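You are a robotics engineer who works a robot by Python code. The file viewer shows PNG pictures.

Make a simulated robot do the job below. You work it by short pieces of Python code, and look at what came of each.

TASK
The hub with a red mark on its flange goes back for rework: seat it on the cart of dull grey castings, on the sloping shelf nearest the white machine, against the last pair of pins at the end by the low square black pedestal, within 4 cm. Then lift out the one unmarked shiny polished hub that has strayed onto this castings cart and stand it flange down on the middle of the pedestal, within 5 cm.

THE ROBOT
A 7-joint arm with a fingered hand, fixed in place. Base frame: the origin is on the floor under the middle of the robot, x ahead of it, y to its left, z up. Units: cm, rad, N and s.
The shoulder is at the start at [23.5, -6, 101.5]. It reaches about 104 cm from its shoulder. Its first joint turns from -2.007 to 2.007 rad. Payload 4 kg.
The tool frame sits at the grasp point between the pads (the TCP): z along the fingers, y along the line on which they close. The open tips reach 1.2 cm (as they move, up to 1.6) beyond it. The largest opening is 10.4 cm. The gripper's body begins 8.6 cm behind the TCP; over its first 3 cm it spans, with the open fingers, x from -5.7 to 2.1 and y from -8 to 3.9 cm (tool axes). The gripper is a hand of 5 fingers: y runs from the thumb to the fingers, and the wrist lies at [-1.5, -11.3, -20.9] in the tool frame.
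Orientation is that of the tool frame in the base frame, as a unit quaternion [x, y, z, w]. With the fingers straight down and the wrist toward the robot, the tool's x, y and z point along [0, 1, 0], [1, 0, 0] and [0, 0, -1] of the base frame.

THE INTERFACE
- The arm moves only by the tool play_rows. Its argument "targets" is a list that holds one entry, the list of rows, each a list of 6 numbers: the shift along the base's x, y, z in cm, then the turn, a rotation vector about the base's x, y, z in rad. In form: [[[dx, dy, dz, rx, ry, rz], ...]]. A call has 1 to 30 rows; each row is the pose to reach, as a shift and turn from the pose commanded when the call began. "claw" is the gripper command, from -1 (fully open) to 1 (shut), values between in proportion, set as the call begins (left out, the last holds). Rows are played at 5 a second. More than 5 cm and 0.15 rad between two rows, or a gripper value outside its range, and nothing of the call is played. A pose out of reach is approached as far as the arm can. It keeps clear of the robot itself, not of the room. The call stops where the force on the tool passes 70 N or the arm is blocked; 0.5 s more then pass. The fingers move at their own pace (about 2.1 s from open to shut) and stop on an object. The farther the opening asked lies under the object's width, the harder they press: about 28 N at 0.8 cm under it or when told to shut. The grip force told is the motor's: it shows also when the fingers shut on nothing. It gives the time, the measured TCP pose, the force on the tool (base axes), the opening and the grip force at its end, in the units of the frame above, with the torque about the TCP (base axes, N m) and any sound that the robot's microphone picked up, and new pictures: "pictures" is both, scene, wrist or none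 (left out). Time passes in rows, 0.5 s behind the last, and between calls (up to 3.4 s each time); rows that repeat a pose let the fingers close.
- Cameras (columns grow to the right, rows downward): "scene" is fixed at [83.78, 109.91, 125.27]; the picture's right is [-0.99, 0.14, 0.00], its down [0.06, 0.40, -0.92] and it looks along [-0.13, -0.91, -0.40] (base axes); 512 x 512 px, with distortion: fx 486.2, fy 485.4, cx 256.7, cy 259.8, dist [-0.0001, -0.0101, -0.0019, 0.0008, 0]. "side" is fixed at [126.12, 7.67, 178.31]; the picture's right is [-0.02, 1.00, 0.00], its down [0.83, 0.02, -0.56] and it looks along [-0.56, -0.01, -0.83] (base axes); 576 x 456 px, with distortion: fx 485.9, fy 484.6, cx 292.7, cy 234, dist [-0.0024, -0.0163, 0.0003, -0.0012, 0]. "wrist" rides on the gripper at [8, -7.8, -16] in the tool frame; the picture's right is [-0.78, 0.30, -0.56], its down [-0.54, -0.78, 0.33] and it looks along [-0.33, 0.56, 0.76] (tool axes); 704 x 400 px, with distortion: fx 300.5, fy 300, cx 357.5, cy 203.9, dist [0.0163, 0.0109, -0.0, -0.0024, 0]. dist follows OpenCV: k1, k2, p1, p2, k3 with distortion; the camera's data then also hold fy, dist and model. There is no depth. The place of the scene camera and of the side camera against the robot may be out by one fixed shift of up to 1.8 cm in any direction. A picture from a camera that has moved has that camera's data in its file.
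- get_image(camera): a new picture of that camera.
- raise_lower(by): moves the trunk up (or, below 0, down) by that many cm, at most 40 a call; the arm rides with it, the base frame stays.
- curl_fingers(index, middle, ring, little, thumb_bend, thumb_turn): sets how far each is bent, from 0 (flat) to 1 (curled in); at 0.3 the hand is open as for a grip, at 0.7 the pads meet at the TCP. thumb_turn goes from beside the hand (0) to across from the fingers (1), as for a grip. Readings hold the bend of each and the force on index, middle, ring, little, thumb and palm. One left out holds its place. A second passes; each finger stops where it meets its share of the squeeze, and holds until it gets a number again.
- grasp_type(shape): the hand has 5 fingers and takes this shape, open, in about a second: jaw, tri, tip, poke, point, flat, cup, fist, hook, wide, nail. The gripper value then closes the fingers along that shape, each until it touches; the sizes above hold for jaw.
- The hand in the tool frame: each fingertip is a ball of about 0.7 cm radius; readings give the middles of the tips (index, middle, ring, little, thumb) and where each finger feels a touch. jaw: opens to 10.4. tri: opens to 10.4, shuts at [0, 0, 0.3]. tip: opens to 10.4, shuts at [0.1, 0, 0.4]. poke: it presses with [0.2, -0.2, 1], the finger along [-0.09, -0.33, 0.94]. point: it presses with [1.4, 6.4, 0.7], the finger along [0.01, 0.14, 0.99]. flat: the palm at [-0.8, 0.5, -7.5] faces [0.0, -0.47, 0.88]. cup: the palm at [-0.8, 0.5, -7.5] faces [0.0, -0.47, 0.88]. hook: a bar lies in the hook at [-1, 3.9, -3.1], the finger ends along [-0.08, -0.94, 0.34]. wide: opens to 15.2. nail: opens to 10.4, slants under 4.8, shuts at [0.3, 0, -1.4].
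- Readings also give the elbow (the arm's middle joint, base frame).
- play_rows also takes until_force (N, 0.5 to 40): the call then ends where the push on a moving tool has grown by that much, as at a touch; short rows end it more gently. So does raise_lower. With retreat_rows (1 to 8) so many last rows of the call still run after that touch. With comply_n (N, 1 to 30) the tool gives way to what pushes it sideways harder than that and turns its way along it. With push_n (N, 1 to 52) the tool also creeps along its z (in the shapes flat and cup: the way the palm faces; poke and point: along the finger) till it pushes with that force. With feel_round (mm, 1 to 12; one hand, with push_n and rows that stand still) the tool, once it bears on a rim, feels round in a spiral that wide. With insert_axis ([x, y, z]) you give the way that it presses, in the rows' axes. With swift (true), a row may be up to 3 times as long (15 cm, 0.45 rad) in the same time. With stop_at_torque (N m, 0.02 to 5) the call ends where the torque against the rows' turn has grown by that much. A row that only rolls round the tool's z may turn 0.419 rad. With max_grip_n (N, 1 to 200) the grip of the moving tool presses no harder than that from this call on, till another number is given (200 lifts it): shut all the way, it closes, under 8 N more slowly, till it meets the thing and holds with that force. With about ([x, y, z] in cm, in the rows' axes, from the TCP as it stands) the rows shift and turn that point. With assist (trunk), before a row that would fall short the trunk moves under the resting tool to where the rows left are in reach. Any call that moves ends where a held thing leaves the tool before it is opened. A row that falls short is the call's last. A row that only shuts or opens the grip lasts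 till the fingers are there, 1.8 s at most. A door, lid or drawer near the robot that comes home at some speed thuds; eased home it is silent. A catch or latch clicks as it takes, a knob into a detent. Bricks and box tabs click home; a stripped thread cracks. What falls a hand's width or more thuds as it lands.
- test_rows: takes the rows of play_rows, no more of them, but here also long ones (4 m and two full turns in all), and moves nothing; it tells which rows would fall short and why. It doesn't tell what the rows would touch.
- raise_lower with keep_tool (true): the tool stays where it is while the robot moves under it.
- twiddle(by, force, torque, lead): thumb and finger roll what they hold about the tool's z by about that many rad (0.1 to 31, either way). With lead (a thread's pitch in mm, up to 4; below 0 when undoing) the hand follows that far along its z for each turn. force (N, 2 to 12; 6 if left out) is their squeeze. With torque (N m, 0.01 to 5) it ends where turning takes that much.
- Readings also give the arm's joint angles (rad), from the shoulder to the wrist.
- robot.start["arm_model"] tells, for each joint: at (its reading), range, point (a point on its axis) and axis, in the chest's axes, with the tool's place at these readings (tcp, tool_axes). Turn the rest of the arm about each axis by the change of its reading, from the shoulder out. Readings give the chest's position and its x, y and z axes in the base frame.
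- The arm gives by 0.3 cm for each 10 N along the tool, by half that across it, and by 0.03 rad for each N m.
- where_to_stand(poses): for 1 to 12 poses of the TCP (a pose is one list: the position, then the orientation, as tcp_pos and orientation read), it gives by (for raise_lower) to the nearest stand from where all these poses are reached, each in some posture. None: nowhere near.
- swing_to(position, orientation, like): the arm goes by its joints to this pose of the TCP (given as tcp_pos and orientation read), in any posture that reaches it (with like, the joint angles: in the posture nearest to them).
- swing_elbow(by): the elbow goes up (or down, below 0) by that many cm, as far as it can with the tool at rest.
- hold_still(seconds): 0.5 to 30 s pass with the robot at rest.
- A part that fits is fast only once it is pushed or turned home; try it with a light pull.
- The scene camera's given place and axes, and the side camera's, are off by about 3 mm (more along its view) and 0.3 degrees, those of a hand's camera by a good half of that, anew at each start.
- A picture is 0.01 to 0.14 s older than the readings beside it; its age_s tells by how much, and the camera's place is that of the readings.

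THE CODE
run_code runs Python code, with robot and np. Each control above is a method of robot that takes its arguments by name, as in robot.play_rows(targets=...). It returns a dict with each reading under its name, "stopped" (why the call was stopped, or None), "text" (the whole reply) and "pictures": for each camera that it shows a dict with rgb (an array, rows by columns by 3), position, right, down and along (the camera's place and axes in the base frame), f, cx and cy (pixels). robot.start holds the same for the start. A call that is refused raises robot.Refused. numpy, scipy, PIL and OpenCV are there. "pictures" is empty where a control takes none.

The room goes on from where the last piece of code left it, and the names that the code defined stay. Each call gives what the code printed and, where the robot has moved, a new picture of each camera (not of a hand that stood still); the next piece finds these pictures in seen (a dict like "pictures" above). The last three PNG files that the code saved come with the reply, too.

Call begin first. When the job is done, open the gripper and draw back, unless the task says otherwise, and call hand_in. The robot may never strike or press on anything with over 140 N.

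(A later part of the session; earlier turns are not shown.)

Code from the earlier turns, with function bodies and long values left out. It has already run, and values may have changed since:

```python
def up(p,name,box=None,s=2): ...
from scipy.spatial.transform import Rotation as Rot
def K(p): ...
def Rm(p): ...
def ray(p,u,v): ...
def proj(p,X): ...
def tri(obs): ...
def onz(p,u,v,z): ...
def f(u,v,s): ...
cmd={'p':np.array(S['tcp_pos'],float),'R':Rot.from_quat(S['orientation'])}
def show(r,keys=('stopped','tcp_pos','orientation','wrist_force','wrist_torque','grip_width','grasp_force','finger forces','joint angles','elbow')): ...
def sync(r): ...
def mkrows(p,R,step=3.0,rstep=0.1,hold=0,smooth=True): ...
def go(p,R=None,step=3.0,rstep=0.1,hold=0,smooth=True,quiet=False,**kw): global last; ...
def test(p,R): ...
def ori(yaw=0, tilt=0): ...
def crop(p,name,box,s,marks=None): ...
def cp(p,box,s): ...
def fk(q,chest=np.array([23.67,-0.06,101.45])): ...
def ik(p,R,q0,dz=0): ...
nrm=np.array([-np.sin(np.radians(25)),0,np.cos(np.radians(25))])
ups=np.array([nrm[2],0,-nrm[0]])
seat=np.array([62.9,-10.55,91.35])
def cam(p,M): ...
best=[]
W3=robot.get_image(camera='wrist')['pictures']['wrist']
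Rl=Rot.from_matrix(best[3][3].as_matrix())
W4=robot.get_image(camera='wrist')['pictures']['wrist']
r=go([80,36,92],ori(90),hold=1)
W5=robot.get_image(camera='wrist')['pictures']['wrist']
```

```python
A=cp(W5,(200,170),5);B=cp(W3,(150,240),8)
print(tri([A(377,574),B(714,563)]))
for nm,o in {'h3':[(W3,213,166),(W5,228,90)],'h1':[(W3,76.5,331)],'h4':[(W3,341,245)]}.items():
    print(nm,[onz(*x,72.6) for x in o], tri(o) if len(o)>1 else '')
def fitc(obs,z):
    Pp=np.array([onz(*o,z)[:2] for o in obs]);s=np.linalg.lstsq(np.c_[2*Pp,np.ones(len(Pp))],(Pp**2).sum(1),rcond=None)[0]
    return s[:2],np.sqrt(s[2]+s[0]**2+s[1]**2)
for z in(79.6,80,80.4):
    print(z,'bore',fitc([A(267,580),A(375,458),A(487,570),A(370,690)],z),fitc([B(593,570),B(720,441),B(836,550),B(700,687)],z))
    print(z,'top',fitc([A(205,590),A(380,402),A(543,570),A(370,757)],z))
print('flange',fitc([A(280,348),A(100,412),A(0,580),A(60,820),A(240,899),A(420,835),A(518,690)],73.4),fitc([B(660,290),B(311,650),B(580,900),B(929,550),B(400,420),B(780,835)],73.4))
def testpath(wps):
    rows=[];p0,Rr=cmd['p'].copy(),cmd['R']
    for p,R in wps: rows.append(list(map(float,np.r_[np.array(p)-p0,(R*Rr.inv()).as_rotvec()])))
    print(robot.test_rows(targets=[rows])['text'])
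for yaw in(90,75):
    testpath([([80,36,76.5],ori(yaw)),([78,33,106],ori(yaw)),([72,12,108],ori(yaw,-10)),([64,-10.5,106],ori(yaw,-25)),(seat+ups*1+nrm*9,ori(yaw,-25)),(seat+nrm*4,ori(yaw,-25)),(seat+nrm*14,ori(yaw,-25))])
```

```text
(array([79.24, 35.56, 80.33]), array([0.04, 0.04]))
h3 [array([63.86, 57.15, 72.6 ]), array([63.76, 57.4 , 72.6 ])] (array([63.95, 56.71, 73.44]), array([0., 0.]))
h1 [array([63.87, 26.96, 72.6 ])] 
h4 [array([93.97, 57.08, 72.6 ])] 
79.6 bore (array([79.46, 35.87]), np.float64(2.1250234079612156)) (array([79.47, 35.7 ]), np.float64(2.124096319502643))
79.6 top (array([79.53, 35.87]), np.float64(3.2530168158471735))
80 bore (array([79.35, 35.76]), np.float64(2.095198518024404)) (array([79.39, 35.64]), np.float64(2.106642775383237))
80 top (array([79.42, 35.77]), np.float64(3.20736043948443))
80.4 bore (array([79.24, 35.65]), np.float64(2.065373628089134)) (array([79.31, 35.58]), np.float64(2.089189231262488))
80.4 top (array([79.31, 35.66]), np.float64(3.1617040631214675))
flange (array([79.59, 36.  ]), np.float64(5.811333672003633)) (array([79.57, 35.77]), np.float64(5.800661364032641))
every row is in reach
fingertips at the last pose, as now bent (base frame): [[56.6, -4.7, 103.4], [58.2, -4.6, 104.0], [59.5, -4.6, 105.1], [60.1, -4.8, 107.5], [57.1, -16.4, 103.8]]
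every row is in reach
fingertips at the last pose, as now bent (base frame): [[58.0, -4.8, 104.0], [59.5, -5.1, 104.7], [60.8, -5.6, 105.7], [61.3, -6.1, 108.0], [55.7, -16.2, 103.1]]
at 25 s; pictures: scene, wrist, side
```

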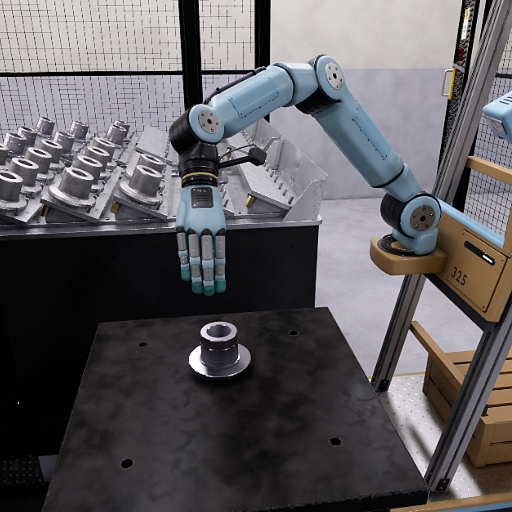

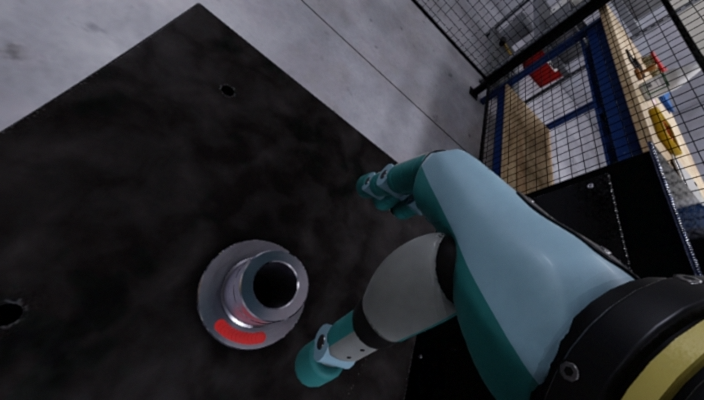

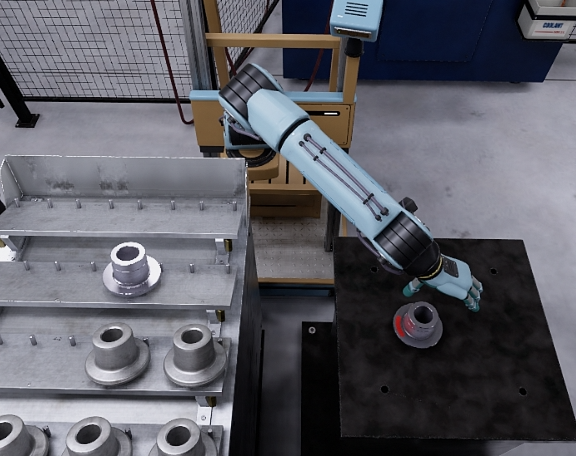

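```python
r=go([79.1,35.75,83],ori(90),hold=1)
r=go([79.1,35.75,76.4],ori(90),step=1,until_force=6)
r=robot.hold_still(seconds=0.5);print(r['text'])
up(robot.get_image(camera='scene')['pictures']['scene'],'a.png',(150,240,290,400),7)
up(robot.get_image(camera='side')['pictures']['side'],'b.png',(350,230,490,370),7)
```

```text
stopped=None | tcp_pos=[79.05, 35.73, 82.92] | orientation=[-0.002, 1.0, -0.001, 0.001] | wrist_force=[-0.2, -0.9, 0.1] | wrist_torque=[-0.01, -0.03, 0.01] | grip_width=10.41 | grasp_force=0.1 | finger forces=[0.0, 0.0, 0.0, 0.0, 0.0, 0.0] | joint angles=[-0.054, 0.719, 0.733, 1.484, 0.117, 0.71, -1.089] | elbow=[56.17, -1.48, 116.51]
STOP time_s: 28.4
tcp_pos: [78.98, 35.82, 81.41]
orientation: [0.0, 1.0, 0.002, 0.002]
wrist_force: [-0.2, -0.2, 0.7]
wrist_torque: [0.08, -0.01, -0.02]
grip_width: 10.35
grasp_force: 0.1
shape: jaw
bend: [0.3, 0.3, 0.3, 0.3, 0.3, 0.97]
finger forces: [0.0, 0.9, 0.0, 0.1, 0.0, 0.0]
fingertips: [[0.67, 5.82, 0.21], [-1.02, 5.88, 0.37], [-2.8, 5.92, 0.03], [-4.33, 5.62, -1.92], [0.01, -5.92, 0.21]]
touch: [-, [-0.81, 6.13, 1.19], -, -, -]
joint angles: [-0.051, 0.738, 0.735, 1.501, 0.115, 0.677, -1.101]
elbow: [56.78, -1.94, 116.2]
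joints allow a turn about the tool's z of: [3.491, -1.571]
trunk travel left (down, up): [-40.2, 50.8]
chest position: [26.29, -0.0, 86.65]
chest axes: [[1.0, 0.0, -0.0012], [0.0, 1.0, -0.0002], [0.0012, 0.0002, 1.0]]
stopped in row 5: the force on the tool changed by as much as was asked; the commanded pose now lies on the row's line, as far along as the tool got
stopped=stopped in row 5: the force on the tool changed by as much as was asked; the commanded pose now lies on the row's line, as far along as the tool got | tcp_pos=[78.98, 35.82, 81.41] | orientation=[0.0, 1.0, 0.002, 0.002] | wrist_force=[-0.2, -0.2, 0.7] | wrist_torque=[0.08, -0.01, -0.02] | grip_width=10.35 | grasp_force=0.1 | finger forces=[0.0, 0.9, 0.0, 0.1, 0.0, 0.0] | joint angles=[-0.051, 0.738, 0.735, 1.501, 0.115, 0.677, -1.101] | elbow=[56.78, -1.94, 116.2]
time_s: 28.9
tcp_pos: [78.97, 35.84, 81.43]
orientation: [0.0, 1.0, 0.001, 0.002]
wrist_force: [0.8, 0.1, 0.9]
mean force: [0.02, -0.78, 0.97]
wrist_torque: [0.07, 0.01, -0.03]
grip_width: 10.35
grasp_force: 0.0
shape: jaw
bend: [0.3, 0.3, 0.3, 0.3, 0.3, 0.97]
finger forces: [0.0, 1.5, 0.0, 0.0, 0.0, 0.0]
fingertips: [[0.67, 5.82, 0.21], [-1.02, 5.88, 0.37], [-2.8, 5.92, 0.03], [-4.33, 5.62, -1.92], [0.01, -5.92, 0.21]]
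touch: [-, [-0.83, 6.11, 1.14], -, -, -]
joint angles: [-0.052, 0.738, 0.733, 1.499, 0.113, 0.679, -1.1]
elbow: [56.82, -1.94, 116.11]
trunk travel left (down, up): [-40.2, 50.8]
chest position: [26.29, -0.0, 86.66]
chest axes: [[1.0, 0.0, -0.0012], [0.0, 1.0, -0.0001], [0.0012, 0.0001, 1.0]]
at 29 s; pictures: scene, wrist, side, a.png, b.png
```

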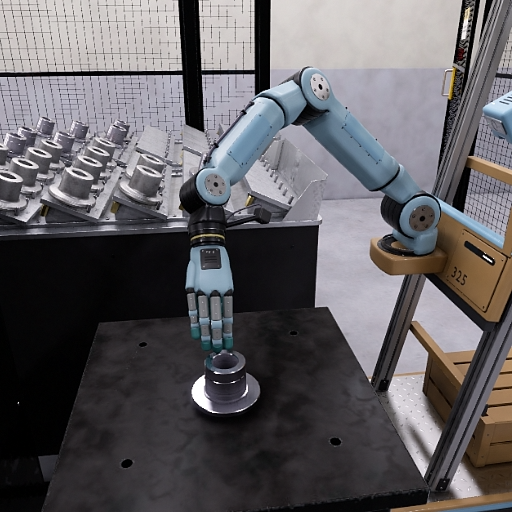

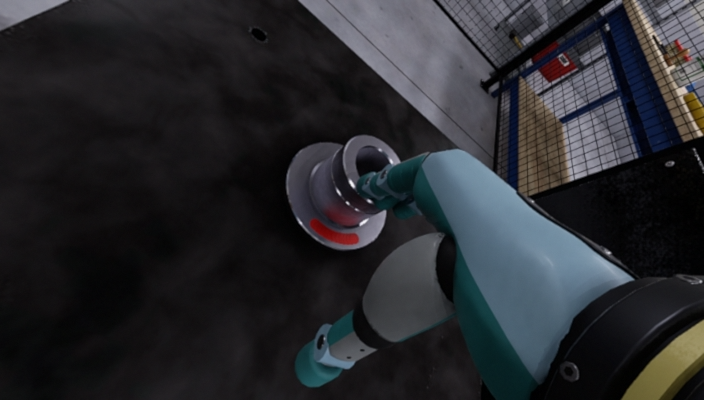

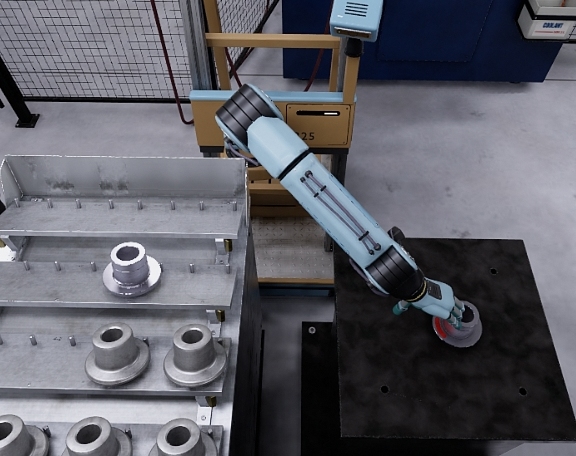

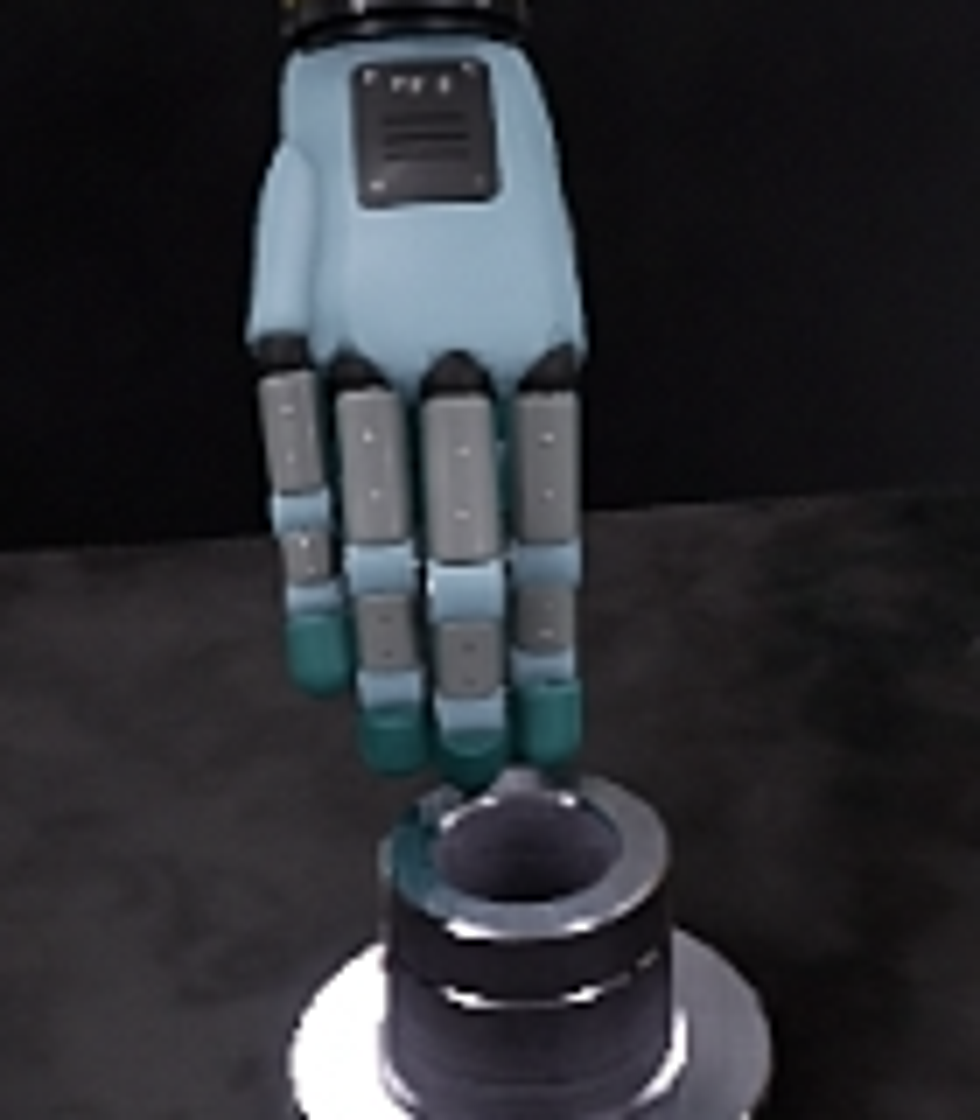

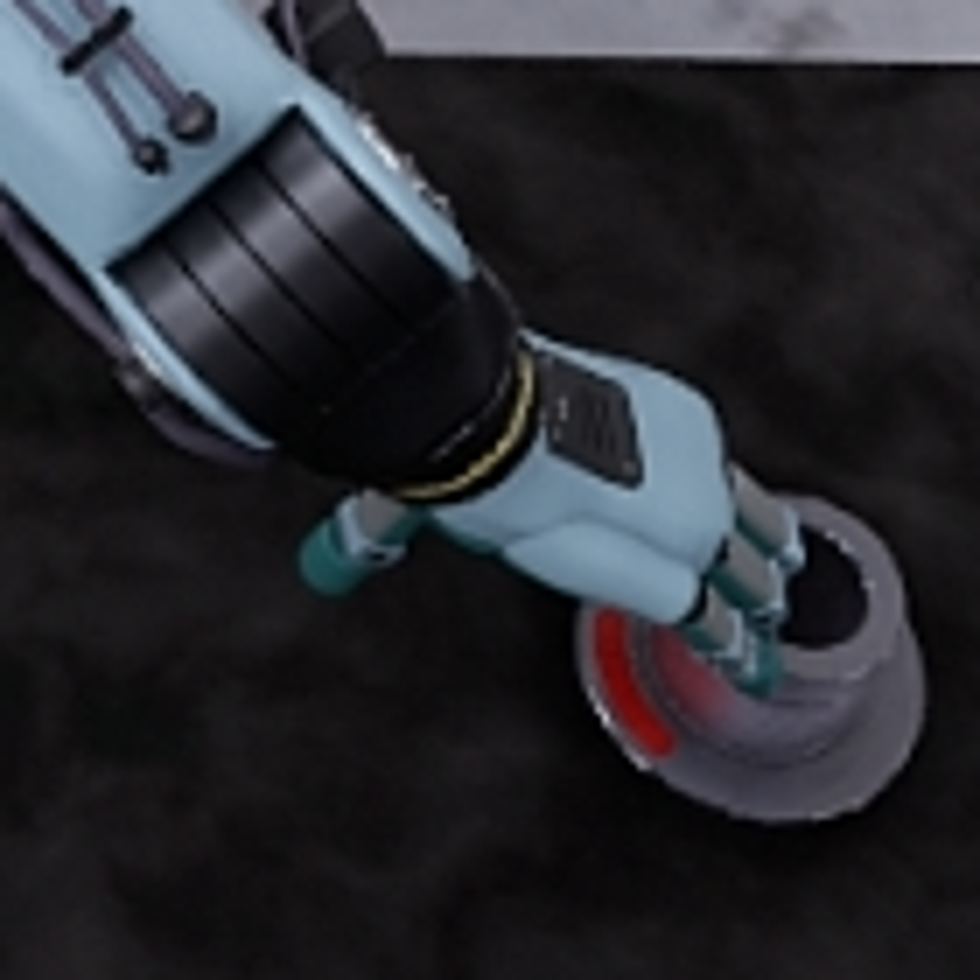

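```python
r=go([79,35.8,86],ori(90),step=2)
r=go([79,44,91],ori(90),hold=1)
W6=robot.get_image(camera='wrist')['pictures']['wrist']
r=robot.hold_still(seconds=3)
W7=robot.get_image(camera='wrist')['pictures']['wrist']
crop(W6,'a.png',(160,190,380,380),5);crop(W7,'b.png',(160,190,380,380),5)
```

```text
stopped=None | tcp_pos=[78.99, 35.71, 85.93] | orientation=[0.002, 1.0, -0.004, 0.001] | wrist_force=[0.9, -0.1, 0.3] | wrist_torque=[-0.02, -0.04, 0.03] | grip_width=10.4 | grasp_force=0.1 | finger forces=[0.1, 0.0, 0.1, 0.0, 0.0, 0.0] | joint angles=[-0.058, 0.684, 0.731, 1.449, 0.115, 0.77, -1.054] | elbow=[55.04, -1.85, 117.46]
stopped=None | tcp_pos=[79.07, 43.83, 91.15] | orientation=[0.002, 1.0, -0.005, 0.001] | wrist_force=[0.1, 0.1, 0.0] | wrist_torque=[-0.01, 0.02, -0.04] | grip_width=10.4 | grasp_force=0.0 | finger forces=[0.1, 0.0, 0.1, 0.0, 0.0, 0.0] | joint angles=[-0.272, 0.738, 0.665, 1.164, 0.052, 0.913, -0.89] | elbow=[55.12, 4.86, 116.12]
at 35 s; pictures: scene, wrist, side, a.png, b.png
```

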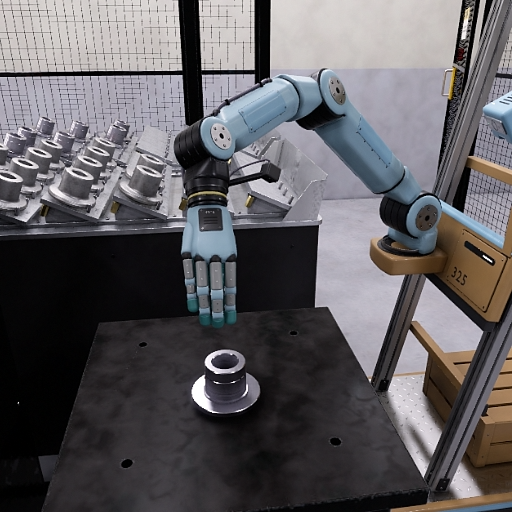

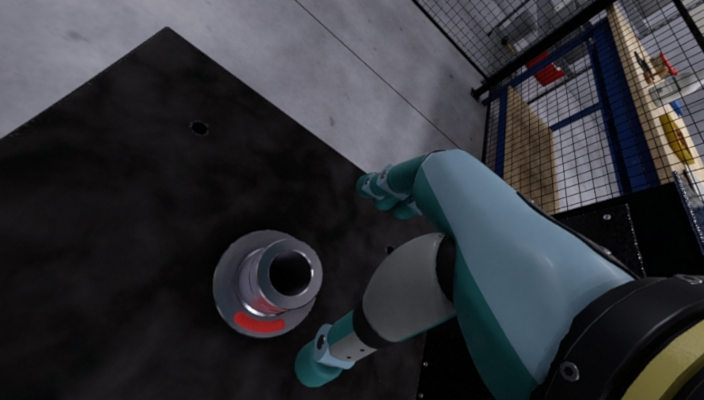

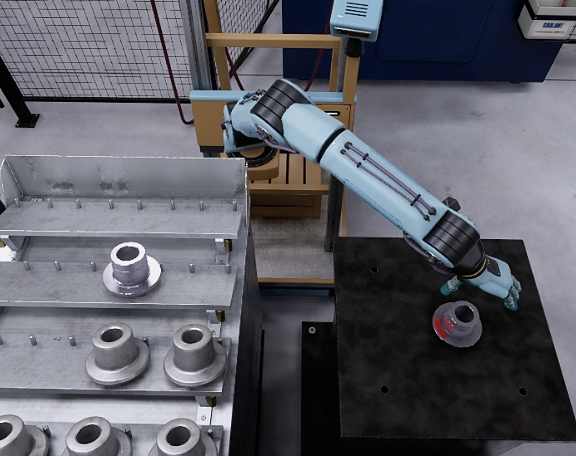

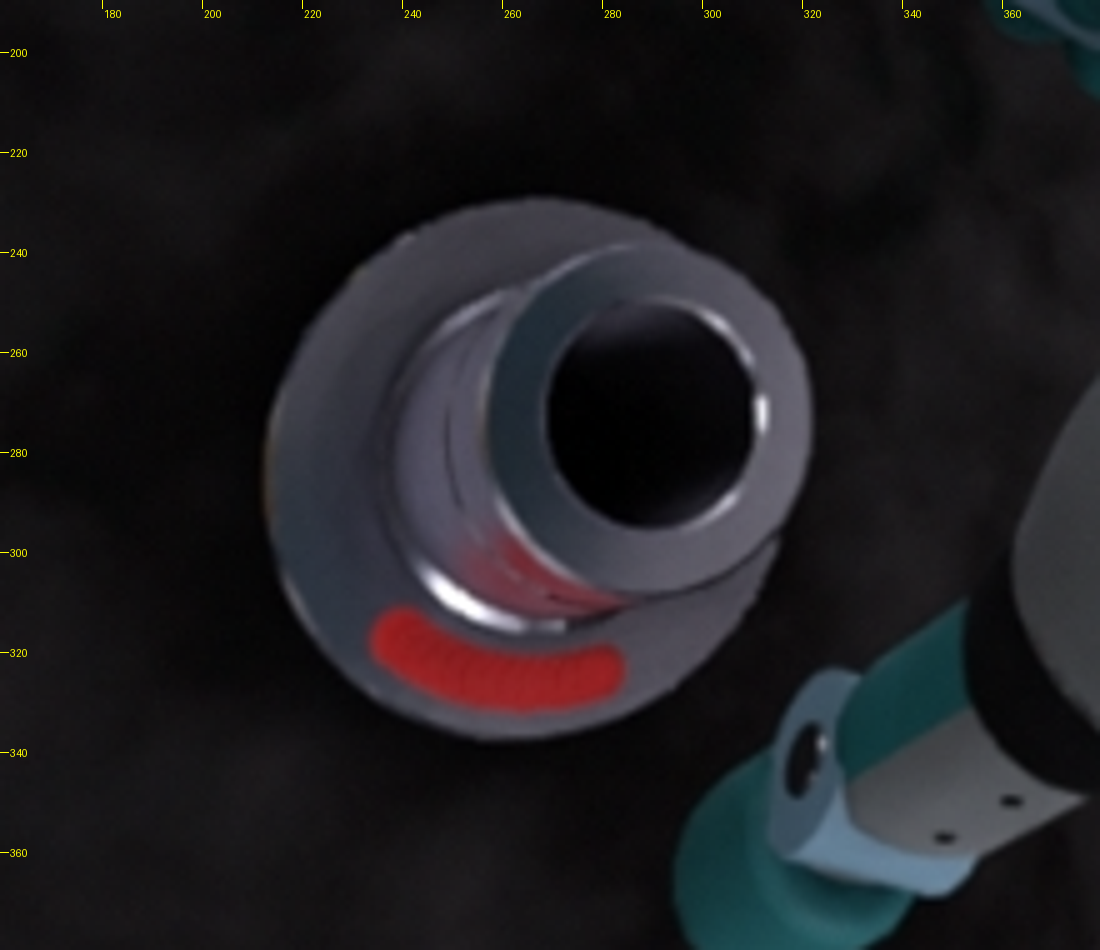

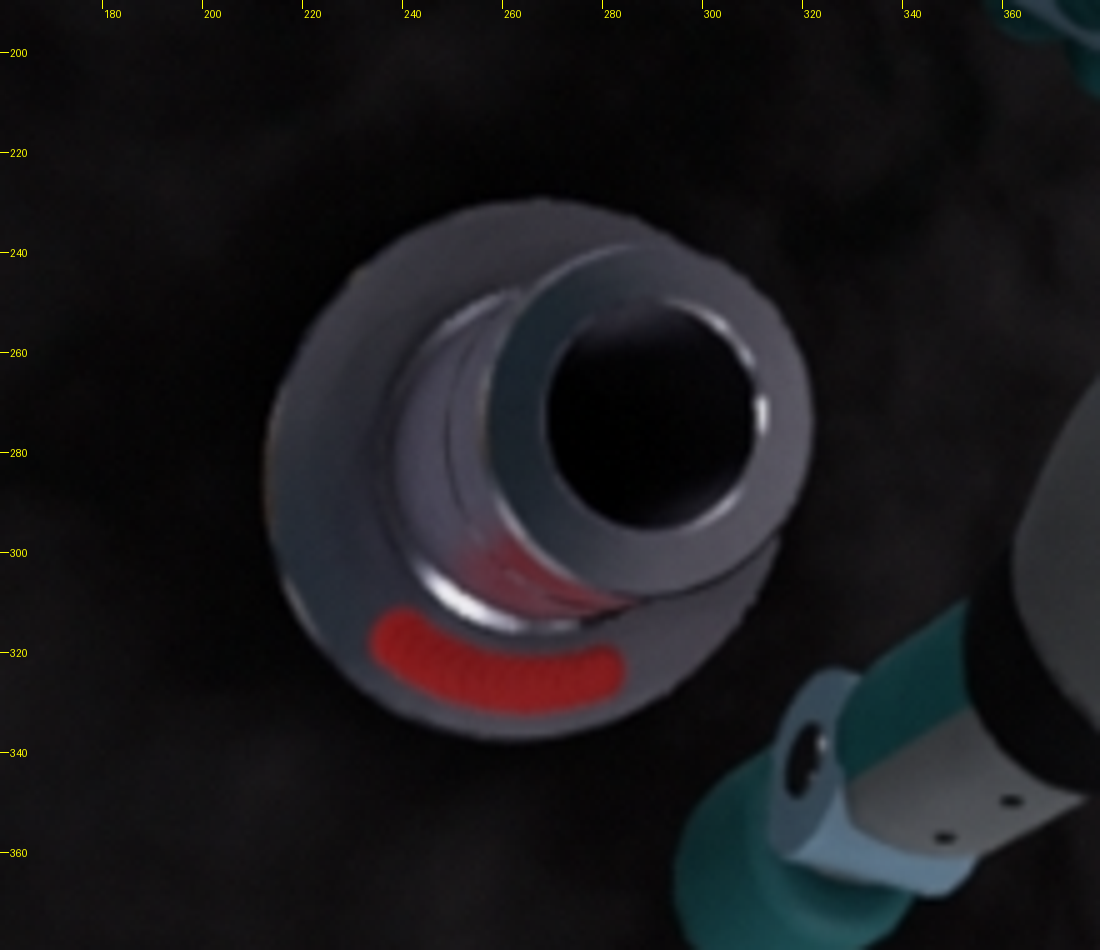

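```python
A=cp(W7,(160,190),5)
cb=fitc([A(546,415),A(655,300),A(761,412),A(648,529)],80.2);print(cb)
cf=fitc([A(540,198),A(350,282),A(266,480),A(350,682),A(510,741),A(700,660)],73.6);print(cf)
hc=(cb[0]+cf[0])/2;print(hc)
r=go([hc[0]-.35,hc[1],83],ori(90),hold=2)
W8=robot.get_image(camera='wrist')['pictures']['wrist']
def circ(c,r,n=[0,0,1.],N=48):
    n=np.array(n,float);a=np.cross(n,[0,1,0]);a/=np.linalg.norm(a);b=np.cross(n,a);t=np.linspace(0,2*np.pi,N,endpoint=False)
    return np.array(c)+r*(np.outer(np.cos(t),a)+np.outer(np.sin(t),b))
def hubm(base,n=[0,0,1.]):
    n=np.array(n,float);base=np.array(base,float)
    return np.vstack([circ(base+n*7.5,2.08,n),circ(base+n*7.5,3.2,n),circ(base+n*.9,5.78,n)])
crop(W8,'a.png',(190,170,410,380),5,hubm([*hc,72.7]))
```

```text
(array([78.94, 44.81]), np.float64(2.093382596461162))
(array([79.14, 45.01]), np.float64(5.735410358005985))
[79.04 44.91]
stopped=None | tcp_pos=[78.84, 44.69, 83.1] | orientation=[0.002, 1.0, -0.004, 0.001] | wrist_force=[0.1, -0.4, 0.6] | wrist_torque=[0.03, 0.0, -0.01] | grip_width=10.4 | grasp_force=0.1 | finger forces=[0.1, 0.1, 0.0, 0.0, 0.0, 0.0] | joint angles=[-0.269, 0.805, 0.66, 1.278, 0.04, 0.75, -0.929] | elbow=[57.15, 5.18, 113.69]
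at 37 s; pictures: scene, wrist, side, a.png
```

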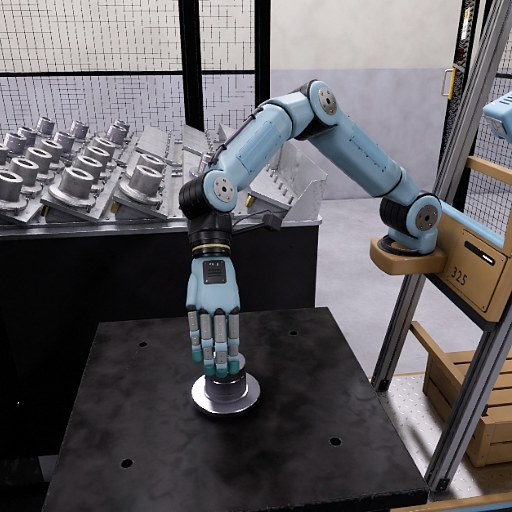

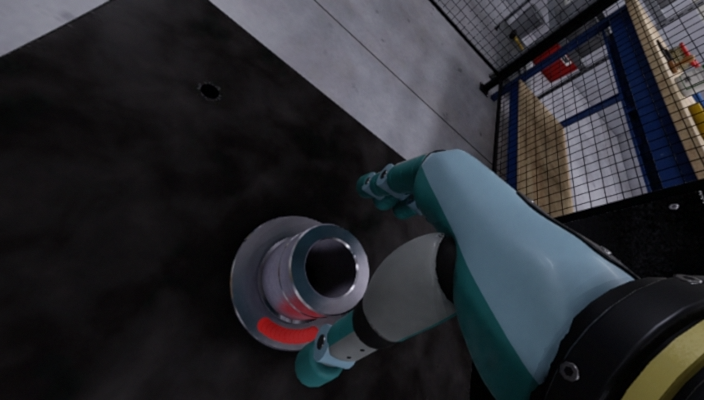

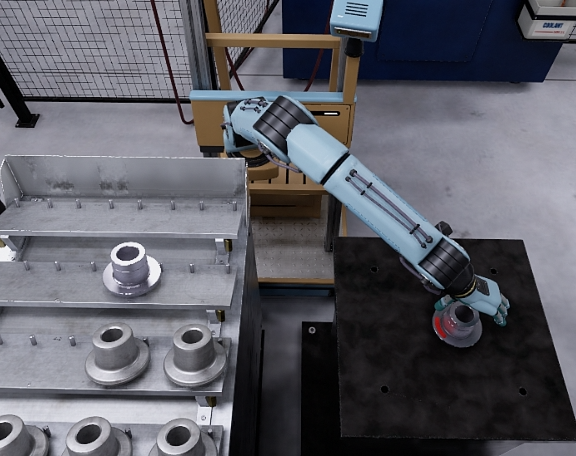

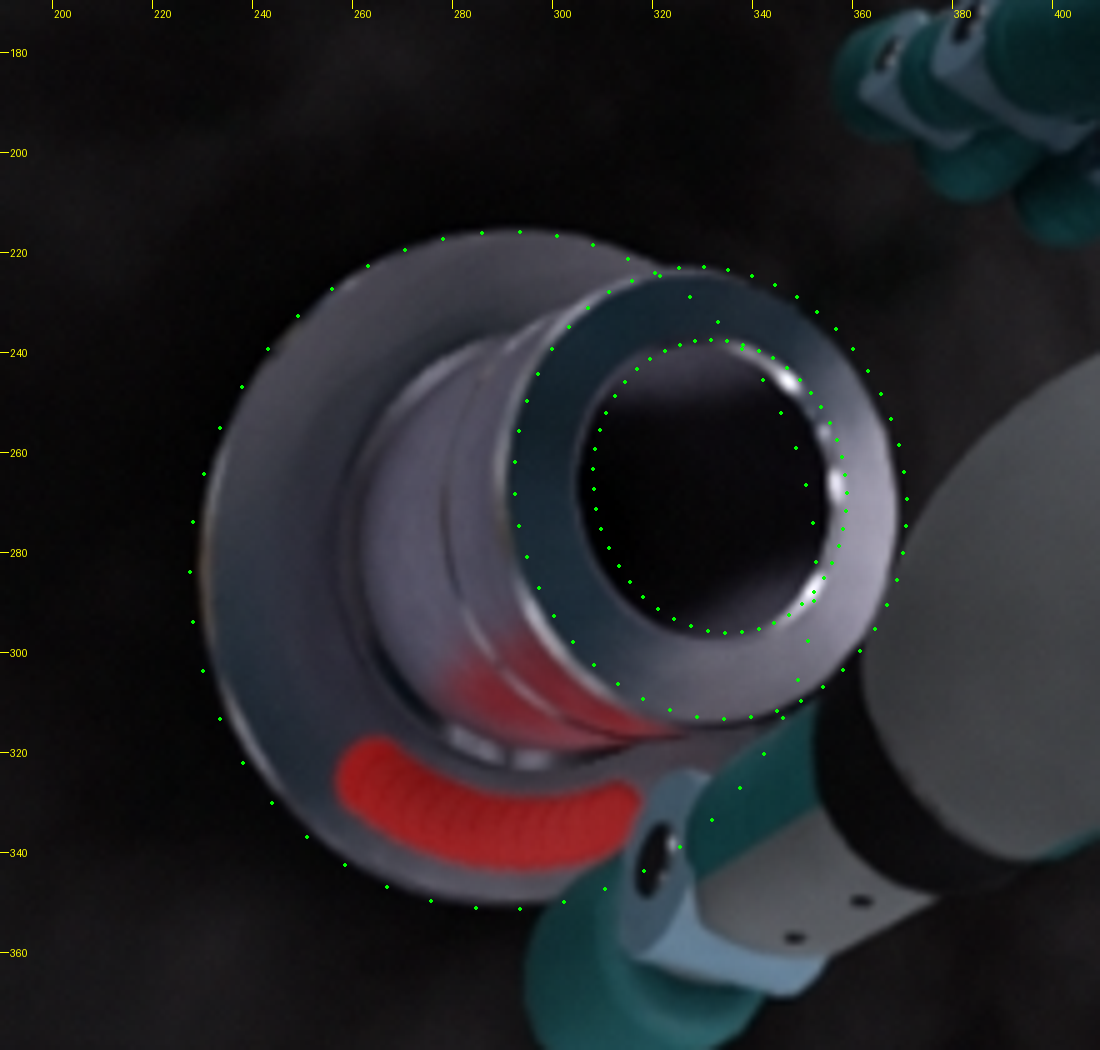

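```python
r=go([78.6,44.95,76.5],ori(90),step=1,until_force=6)
print(r['text'])
```

```text
stopped=None | tcp_pos=[78.74, 44.85, 76.38] | orientation=[0.002, 1.0, -0.004, 0.001] | wrist_force=[0.7, -0.6, 0.2] | wrist_torque=[-0.01, -0.03, 0.01] | grip_width=10.4 | grasp_force=0.0 | finger forces=[0.0, 0.0, 0.0, 0.0, 0.1, 0.0] | joint angles=[-0.264, 0.874, 0.654, 1.344, 0.026, 0.63, -0.965] | elbow=[59.02, 5.67, 111.6]
time_s: 40.2
tcp_pos: [78.74, 44.85, 76.38]
orientation: [0.002, 1.0, -0.004, 0.001]
wrist_force: [0.7, -0.6, 0.2]
wrist_torque: [-0.01, -0.03, 0.01]
grip_width: 10.4
grasp_force: 0.0
shape: jaw
bend: [0.3, 0.3, 0.3, 0.3, 0.3, 0.97]
finger forces: [0.0, 0.0, 0.0, 0.0, 0.1, 0.0]
fingertips: [[0.67, 5.82, 0.21], [-1.02, 5.88, 0.37], [-2.8, 5.92, 0.03], [-4.33, 5.62, -1.92], [0.01, -5.92, 0.21]]
joint angles: [-0.264, 0.874, 0.654, 1.344, 0.026, 0.63, -0.965]
elbow: [59.02, 5.67, 111.6]
joints allow a turn about the tool's z of: [2.967, -1.047]
trunk travel left (down, up): [-40.2, 50.8]
chest position: [26.3, 0.03, 86.66]
chest axes: [[1.0, 0.0, -0.0013], [0.0, 1.0, -0.0004], [0.0013, 0.0004, 1.0]]
at 40 s; pictures: scene, wrist, side
```

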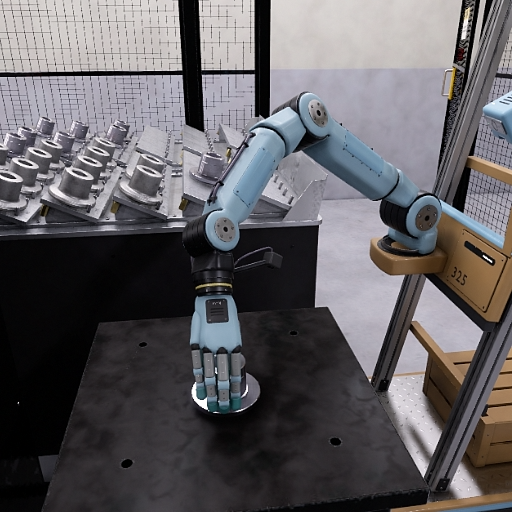

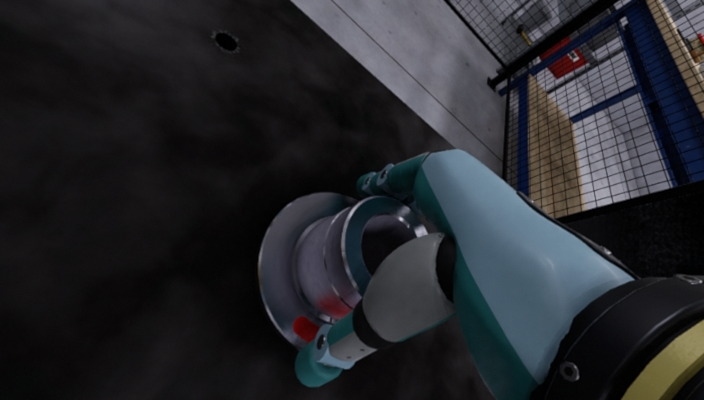

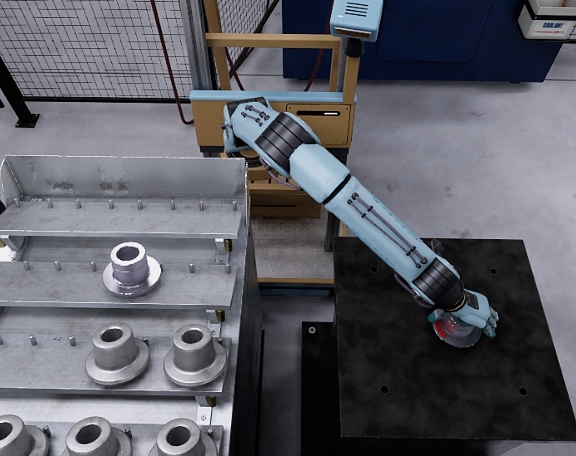

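```python
r=robot.play_rows(targets=[[[0]*6]*12],claw=1);last=r
print(r['text'])
W9=robot.get_image(camera='wrist')['pictures']['wrist']
crop(W9,'a.png',(230,160,470,380),5,hubm([*hc,72.7]))
up(robot.get_image(camera='scene')['pictures']['scene'],'b.png',(160,290,290,430),7)
```

```text
time_s: 43.9
tcp_pos: [78.79, 44.69, 76.45]
orientation: [0.001, 1.0, -0.006, 0.001]
wrist_force: [-0.3, -2.4, 0.8]
mean force: [-0.25, -1.17, 0.58]
wrist_torque: [-0.03, 0.0, 0.06]
grip_width: 5.37
grasp_force: 27.8
shape: jaw
bend: [0.46, 0.46, 0.51, 0.51, 0.54, 1.0]
finger forces: [13.8, 8.2, 2.1, 0.0, 27.4, 0.0]
fingertips: [[0.67, 3.81, 0.42], [-1.11, 3.81, 0.41], [-2.82, 3.22, 0.09], [-4.33, 3.49, -1.11], [0.11, -3.58, 0.32]]
touch: [[0.49, 3.43, 0.34], [-1.11, 3.34, 0.45], [-2.36, 2.78, -0.02], -, [0.0, -3.11, 0.31]]
joint angles: [-0.264, 0.874, 0.654, 1.346, 0.026, 0.632, -0.967]
elbow: [59.02, 5.67, 111.6]
joints allow a turn about the tool's z of: [2.967, -1.047]
trunk travel left (down, up): [-40.2, 50.8]
chest position: [26.29, 0.01, 86.66]
chest axes: [[1.0, 0.0, -0.0012], [0.0, 1.0, -0.0003], [0.0012, 0.0003, 1.0]]
at 44 s; pictures: scene, wrist, side, a.png, b.png
```

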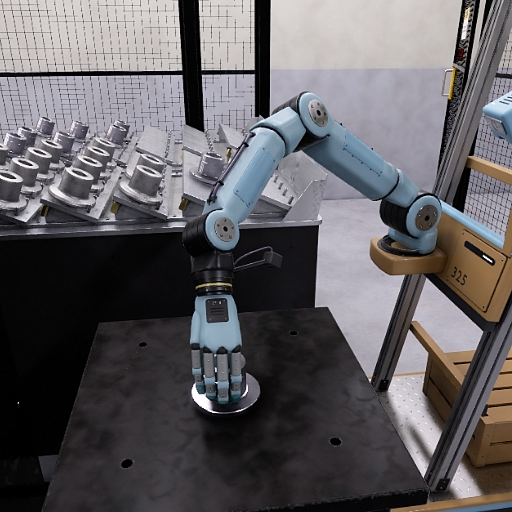

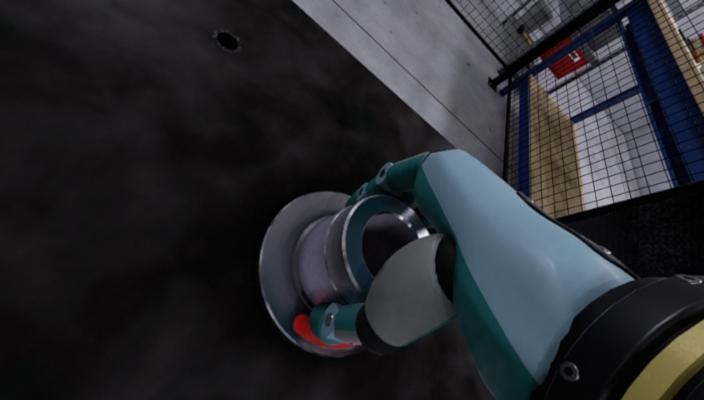

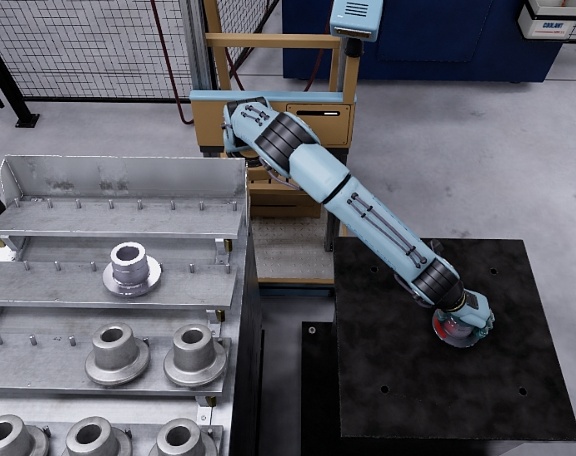

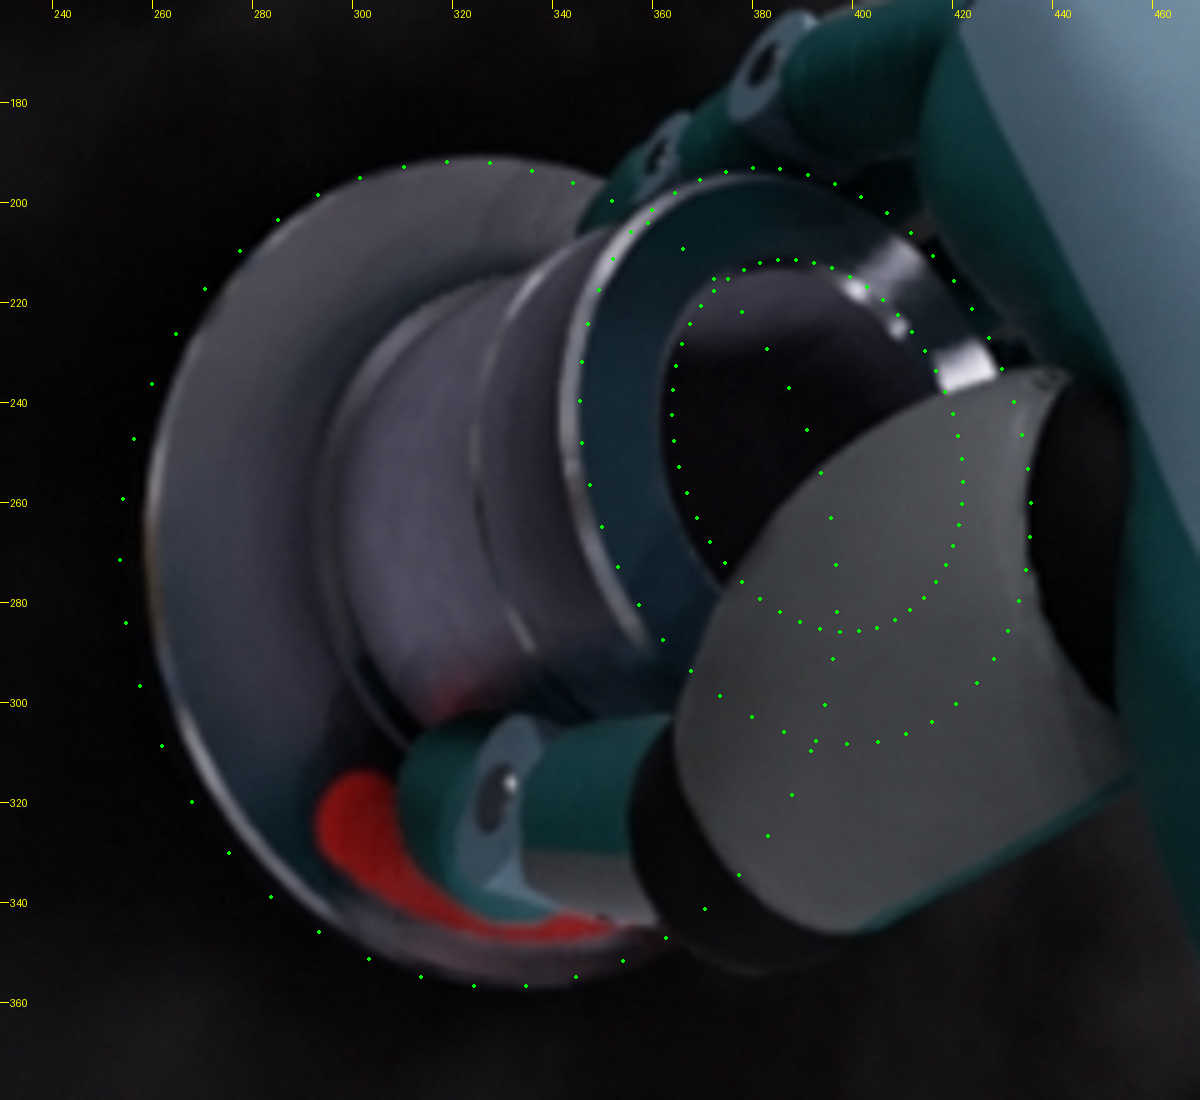

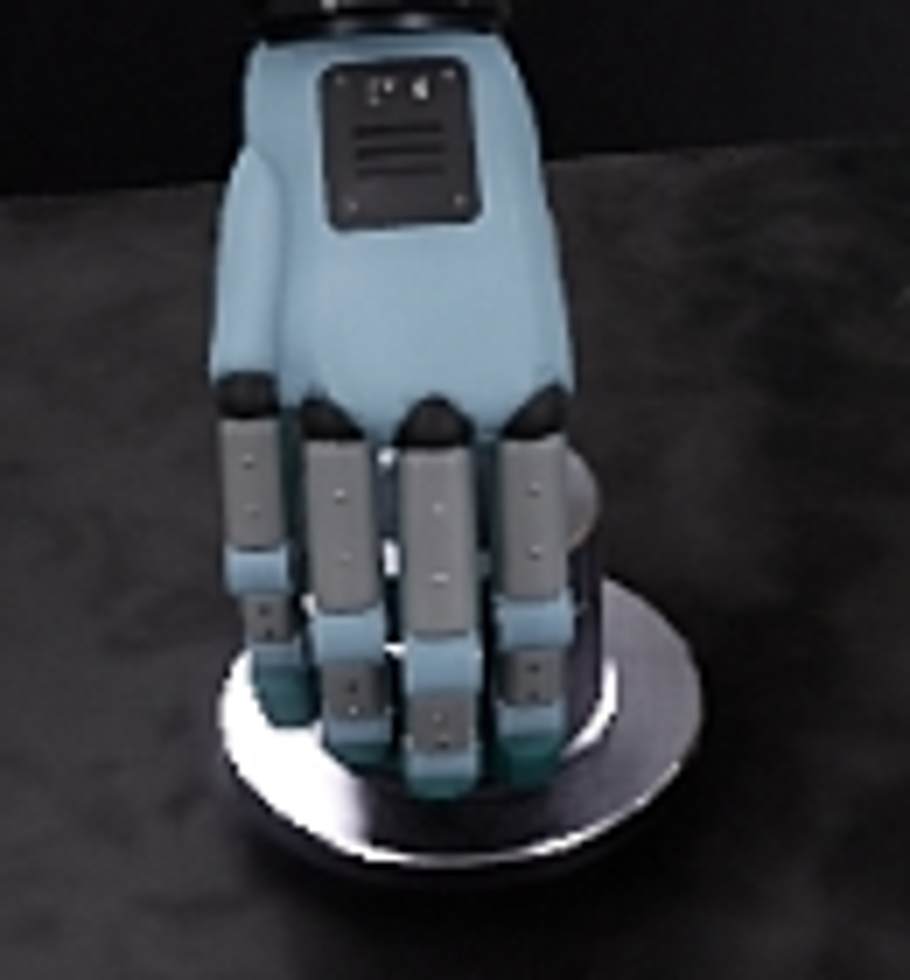

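```python
r=go([78.6,44.95,78.8],ori(90),step=0.4,hold=2)
r=robot.hold_still(seconds=1.5);print(r['text'])
Wa=robot.get_image(camera='wrist')['pictures']['wrist']
def toolpts(r,Xt): return np.array(r['tcp_pos'])+Rot.from_quat(r['orientation']).apply(Xt)
Ht=np.vstack([circ([-.25,.15,-3.72],2.08),circ([-.25,.15,-3.72],3.2),circ([-.25,.15,2.5],5.7)])
crop(Wa,'a.png',(230,160,470,380),5,toolpts(r,Ht))
crop(W9,'b.png',(230,160,470,380),5,toolpts({'tcp_pos':[78.79,44.69,76.45],'orientation':[0.001,1.0,-0.006,0.001]},Ht))
```

```text
stopped=None | tcp_pos=[78.7, 44.91, 78.67] | orientation=[0.002, 1.0, -0.006, 0.0] | wrist_force=[-0.3, -0.9, -17.6] | wrist_torque=[-0.01, 0.06, -0.03] | grip_width=5.27 | grasp_force=27.6 | finger forces=[14.4, 7.8, 2.6, 0.1, 24.7, 0.1] | joint angles=[-0.269, 0.85, 0.656, 1.321, 0.03, 0.672, -0.948] | elbow=[58.26, 5.16, 112.28]
time_s: 47.9
tcp_pos: [78.7, 44.91, 78.66]
orientation: [0.002, 1.0, -0.006, 0.0]
wrist_force: [-0.5, 0.7, -17.9]
mean force: [-0.15, 0.12, -17.7]
wrist_torque: [-0.04, 0.07, 0.03]
grip_width: 5.18
grasp_force: 27.9
shape: jaw
bend: [0.46, 0.45, 0.51, 0.51, 0.55, 1.0]
finger forces: [14.4, 8.6, 3.9, 0.0, 26.2, 0.0]
fingertips: [[0.67, 3.81, 0.42], [-1.14, 3.92, 0.5], [-2.82, 3.22, 0.09], [-4.33, 3.49, -1.11], [0.09, -3.5, 0.22]]
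touch: [[0.61, 3.38, 0.44], [-0.97, 3.41, 0.45], [-2.44, 2.88, -0.02], -, [0.0, -3.08, 0.21]]
joint angles: [-0.269, 0.85, 0.656, 1.321, 0.03, 0.672, -0.948]
elbow: [58.26, 5.16, 112.28]
trunk travel left (down, up): [-40.2, 50.8]
chest position: [26.35, 0.06, 86.63]
chest axes: [[1.0, 0.0, -0.0019], [0.0, 1.0, -0.0008], [0.0019, 0.0008, 1.0]]
at 48 s; pictures: scene, wrist, side, a.png, b.png
```

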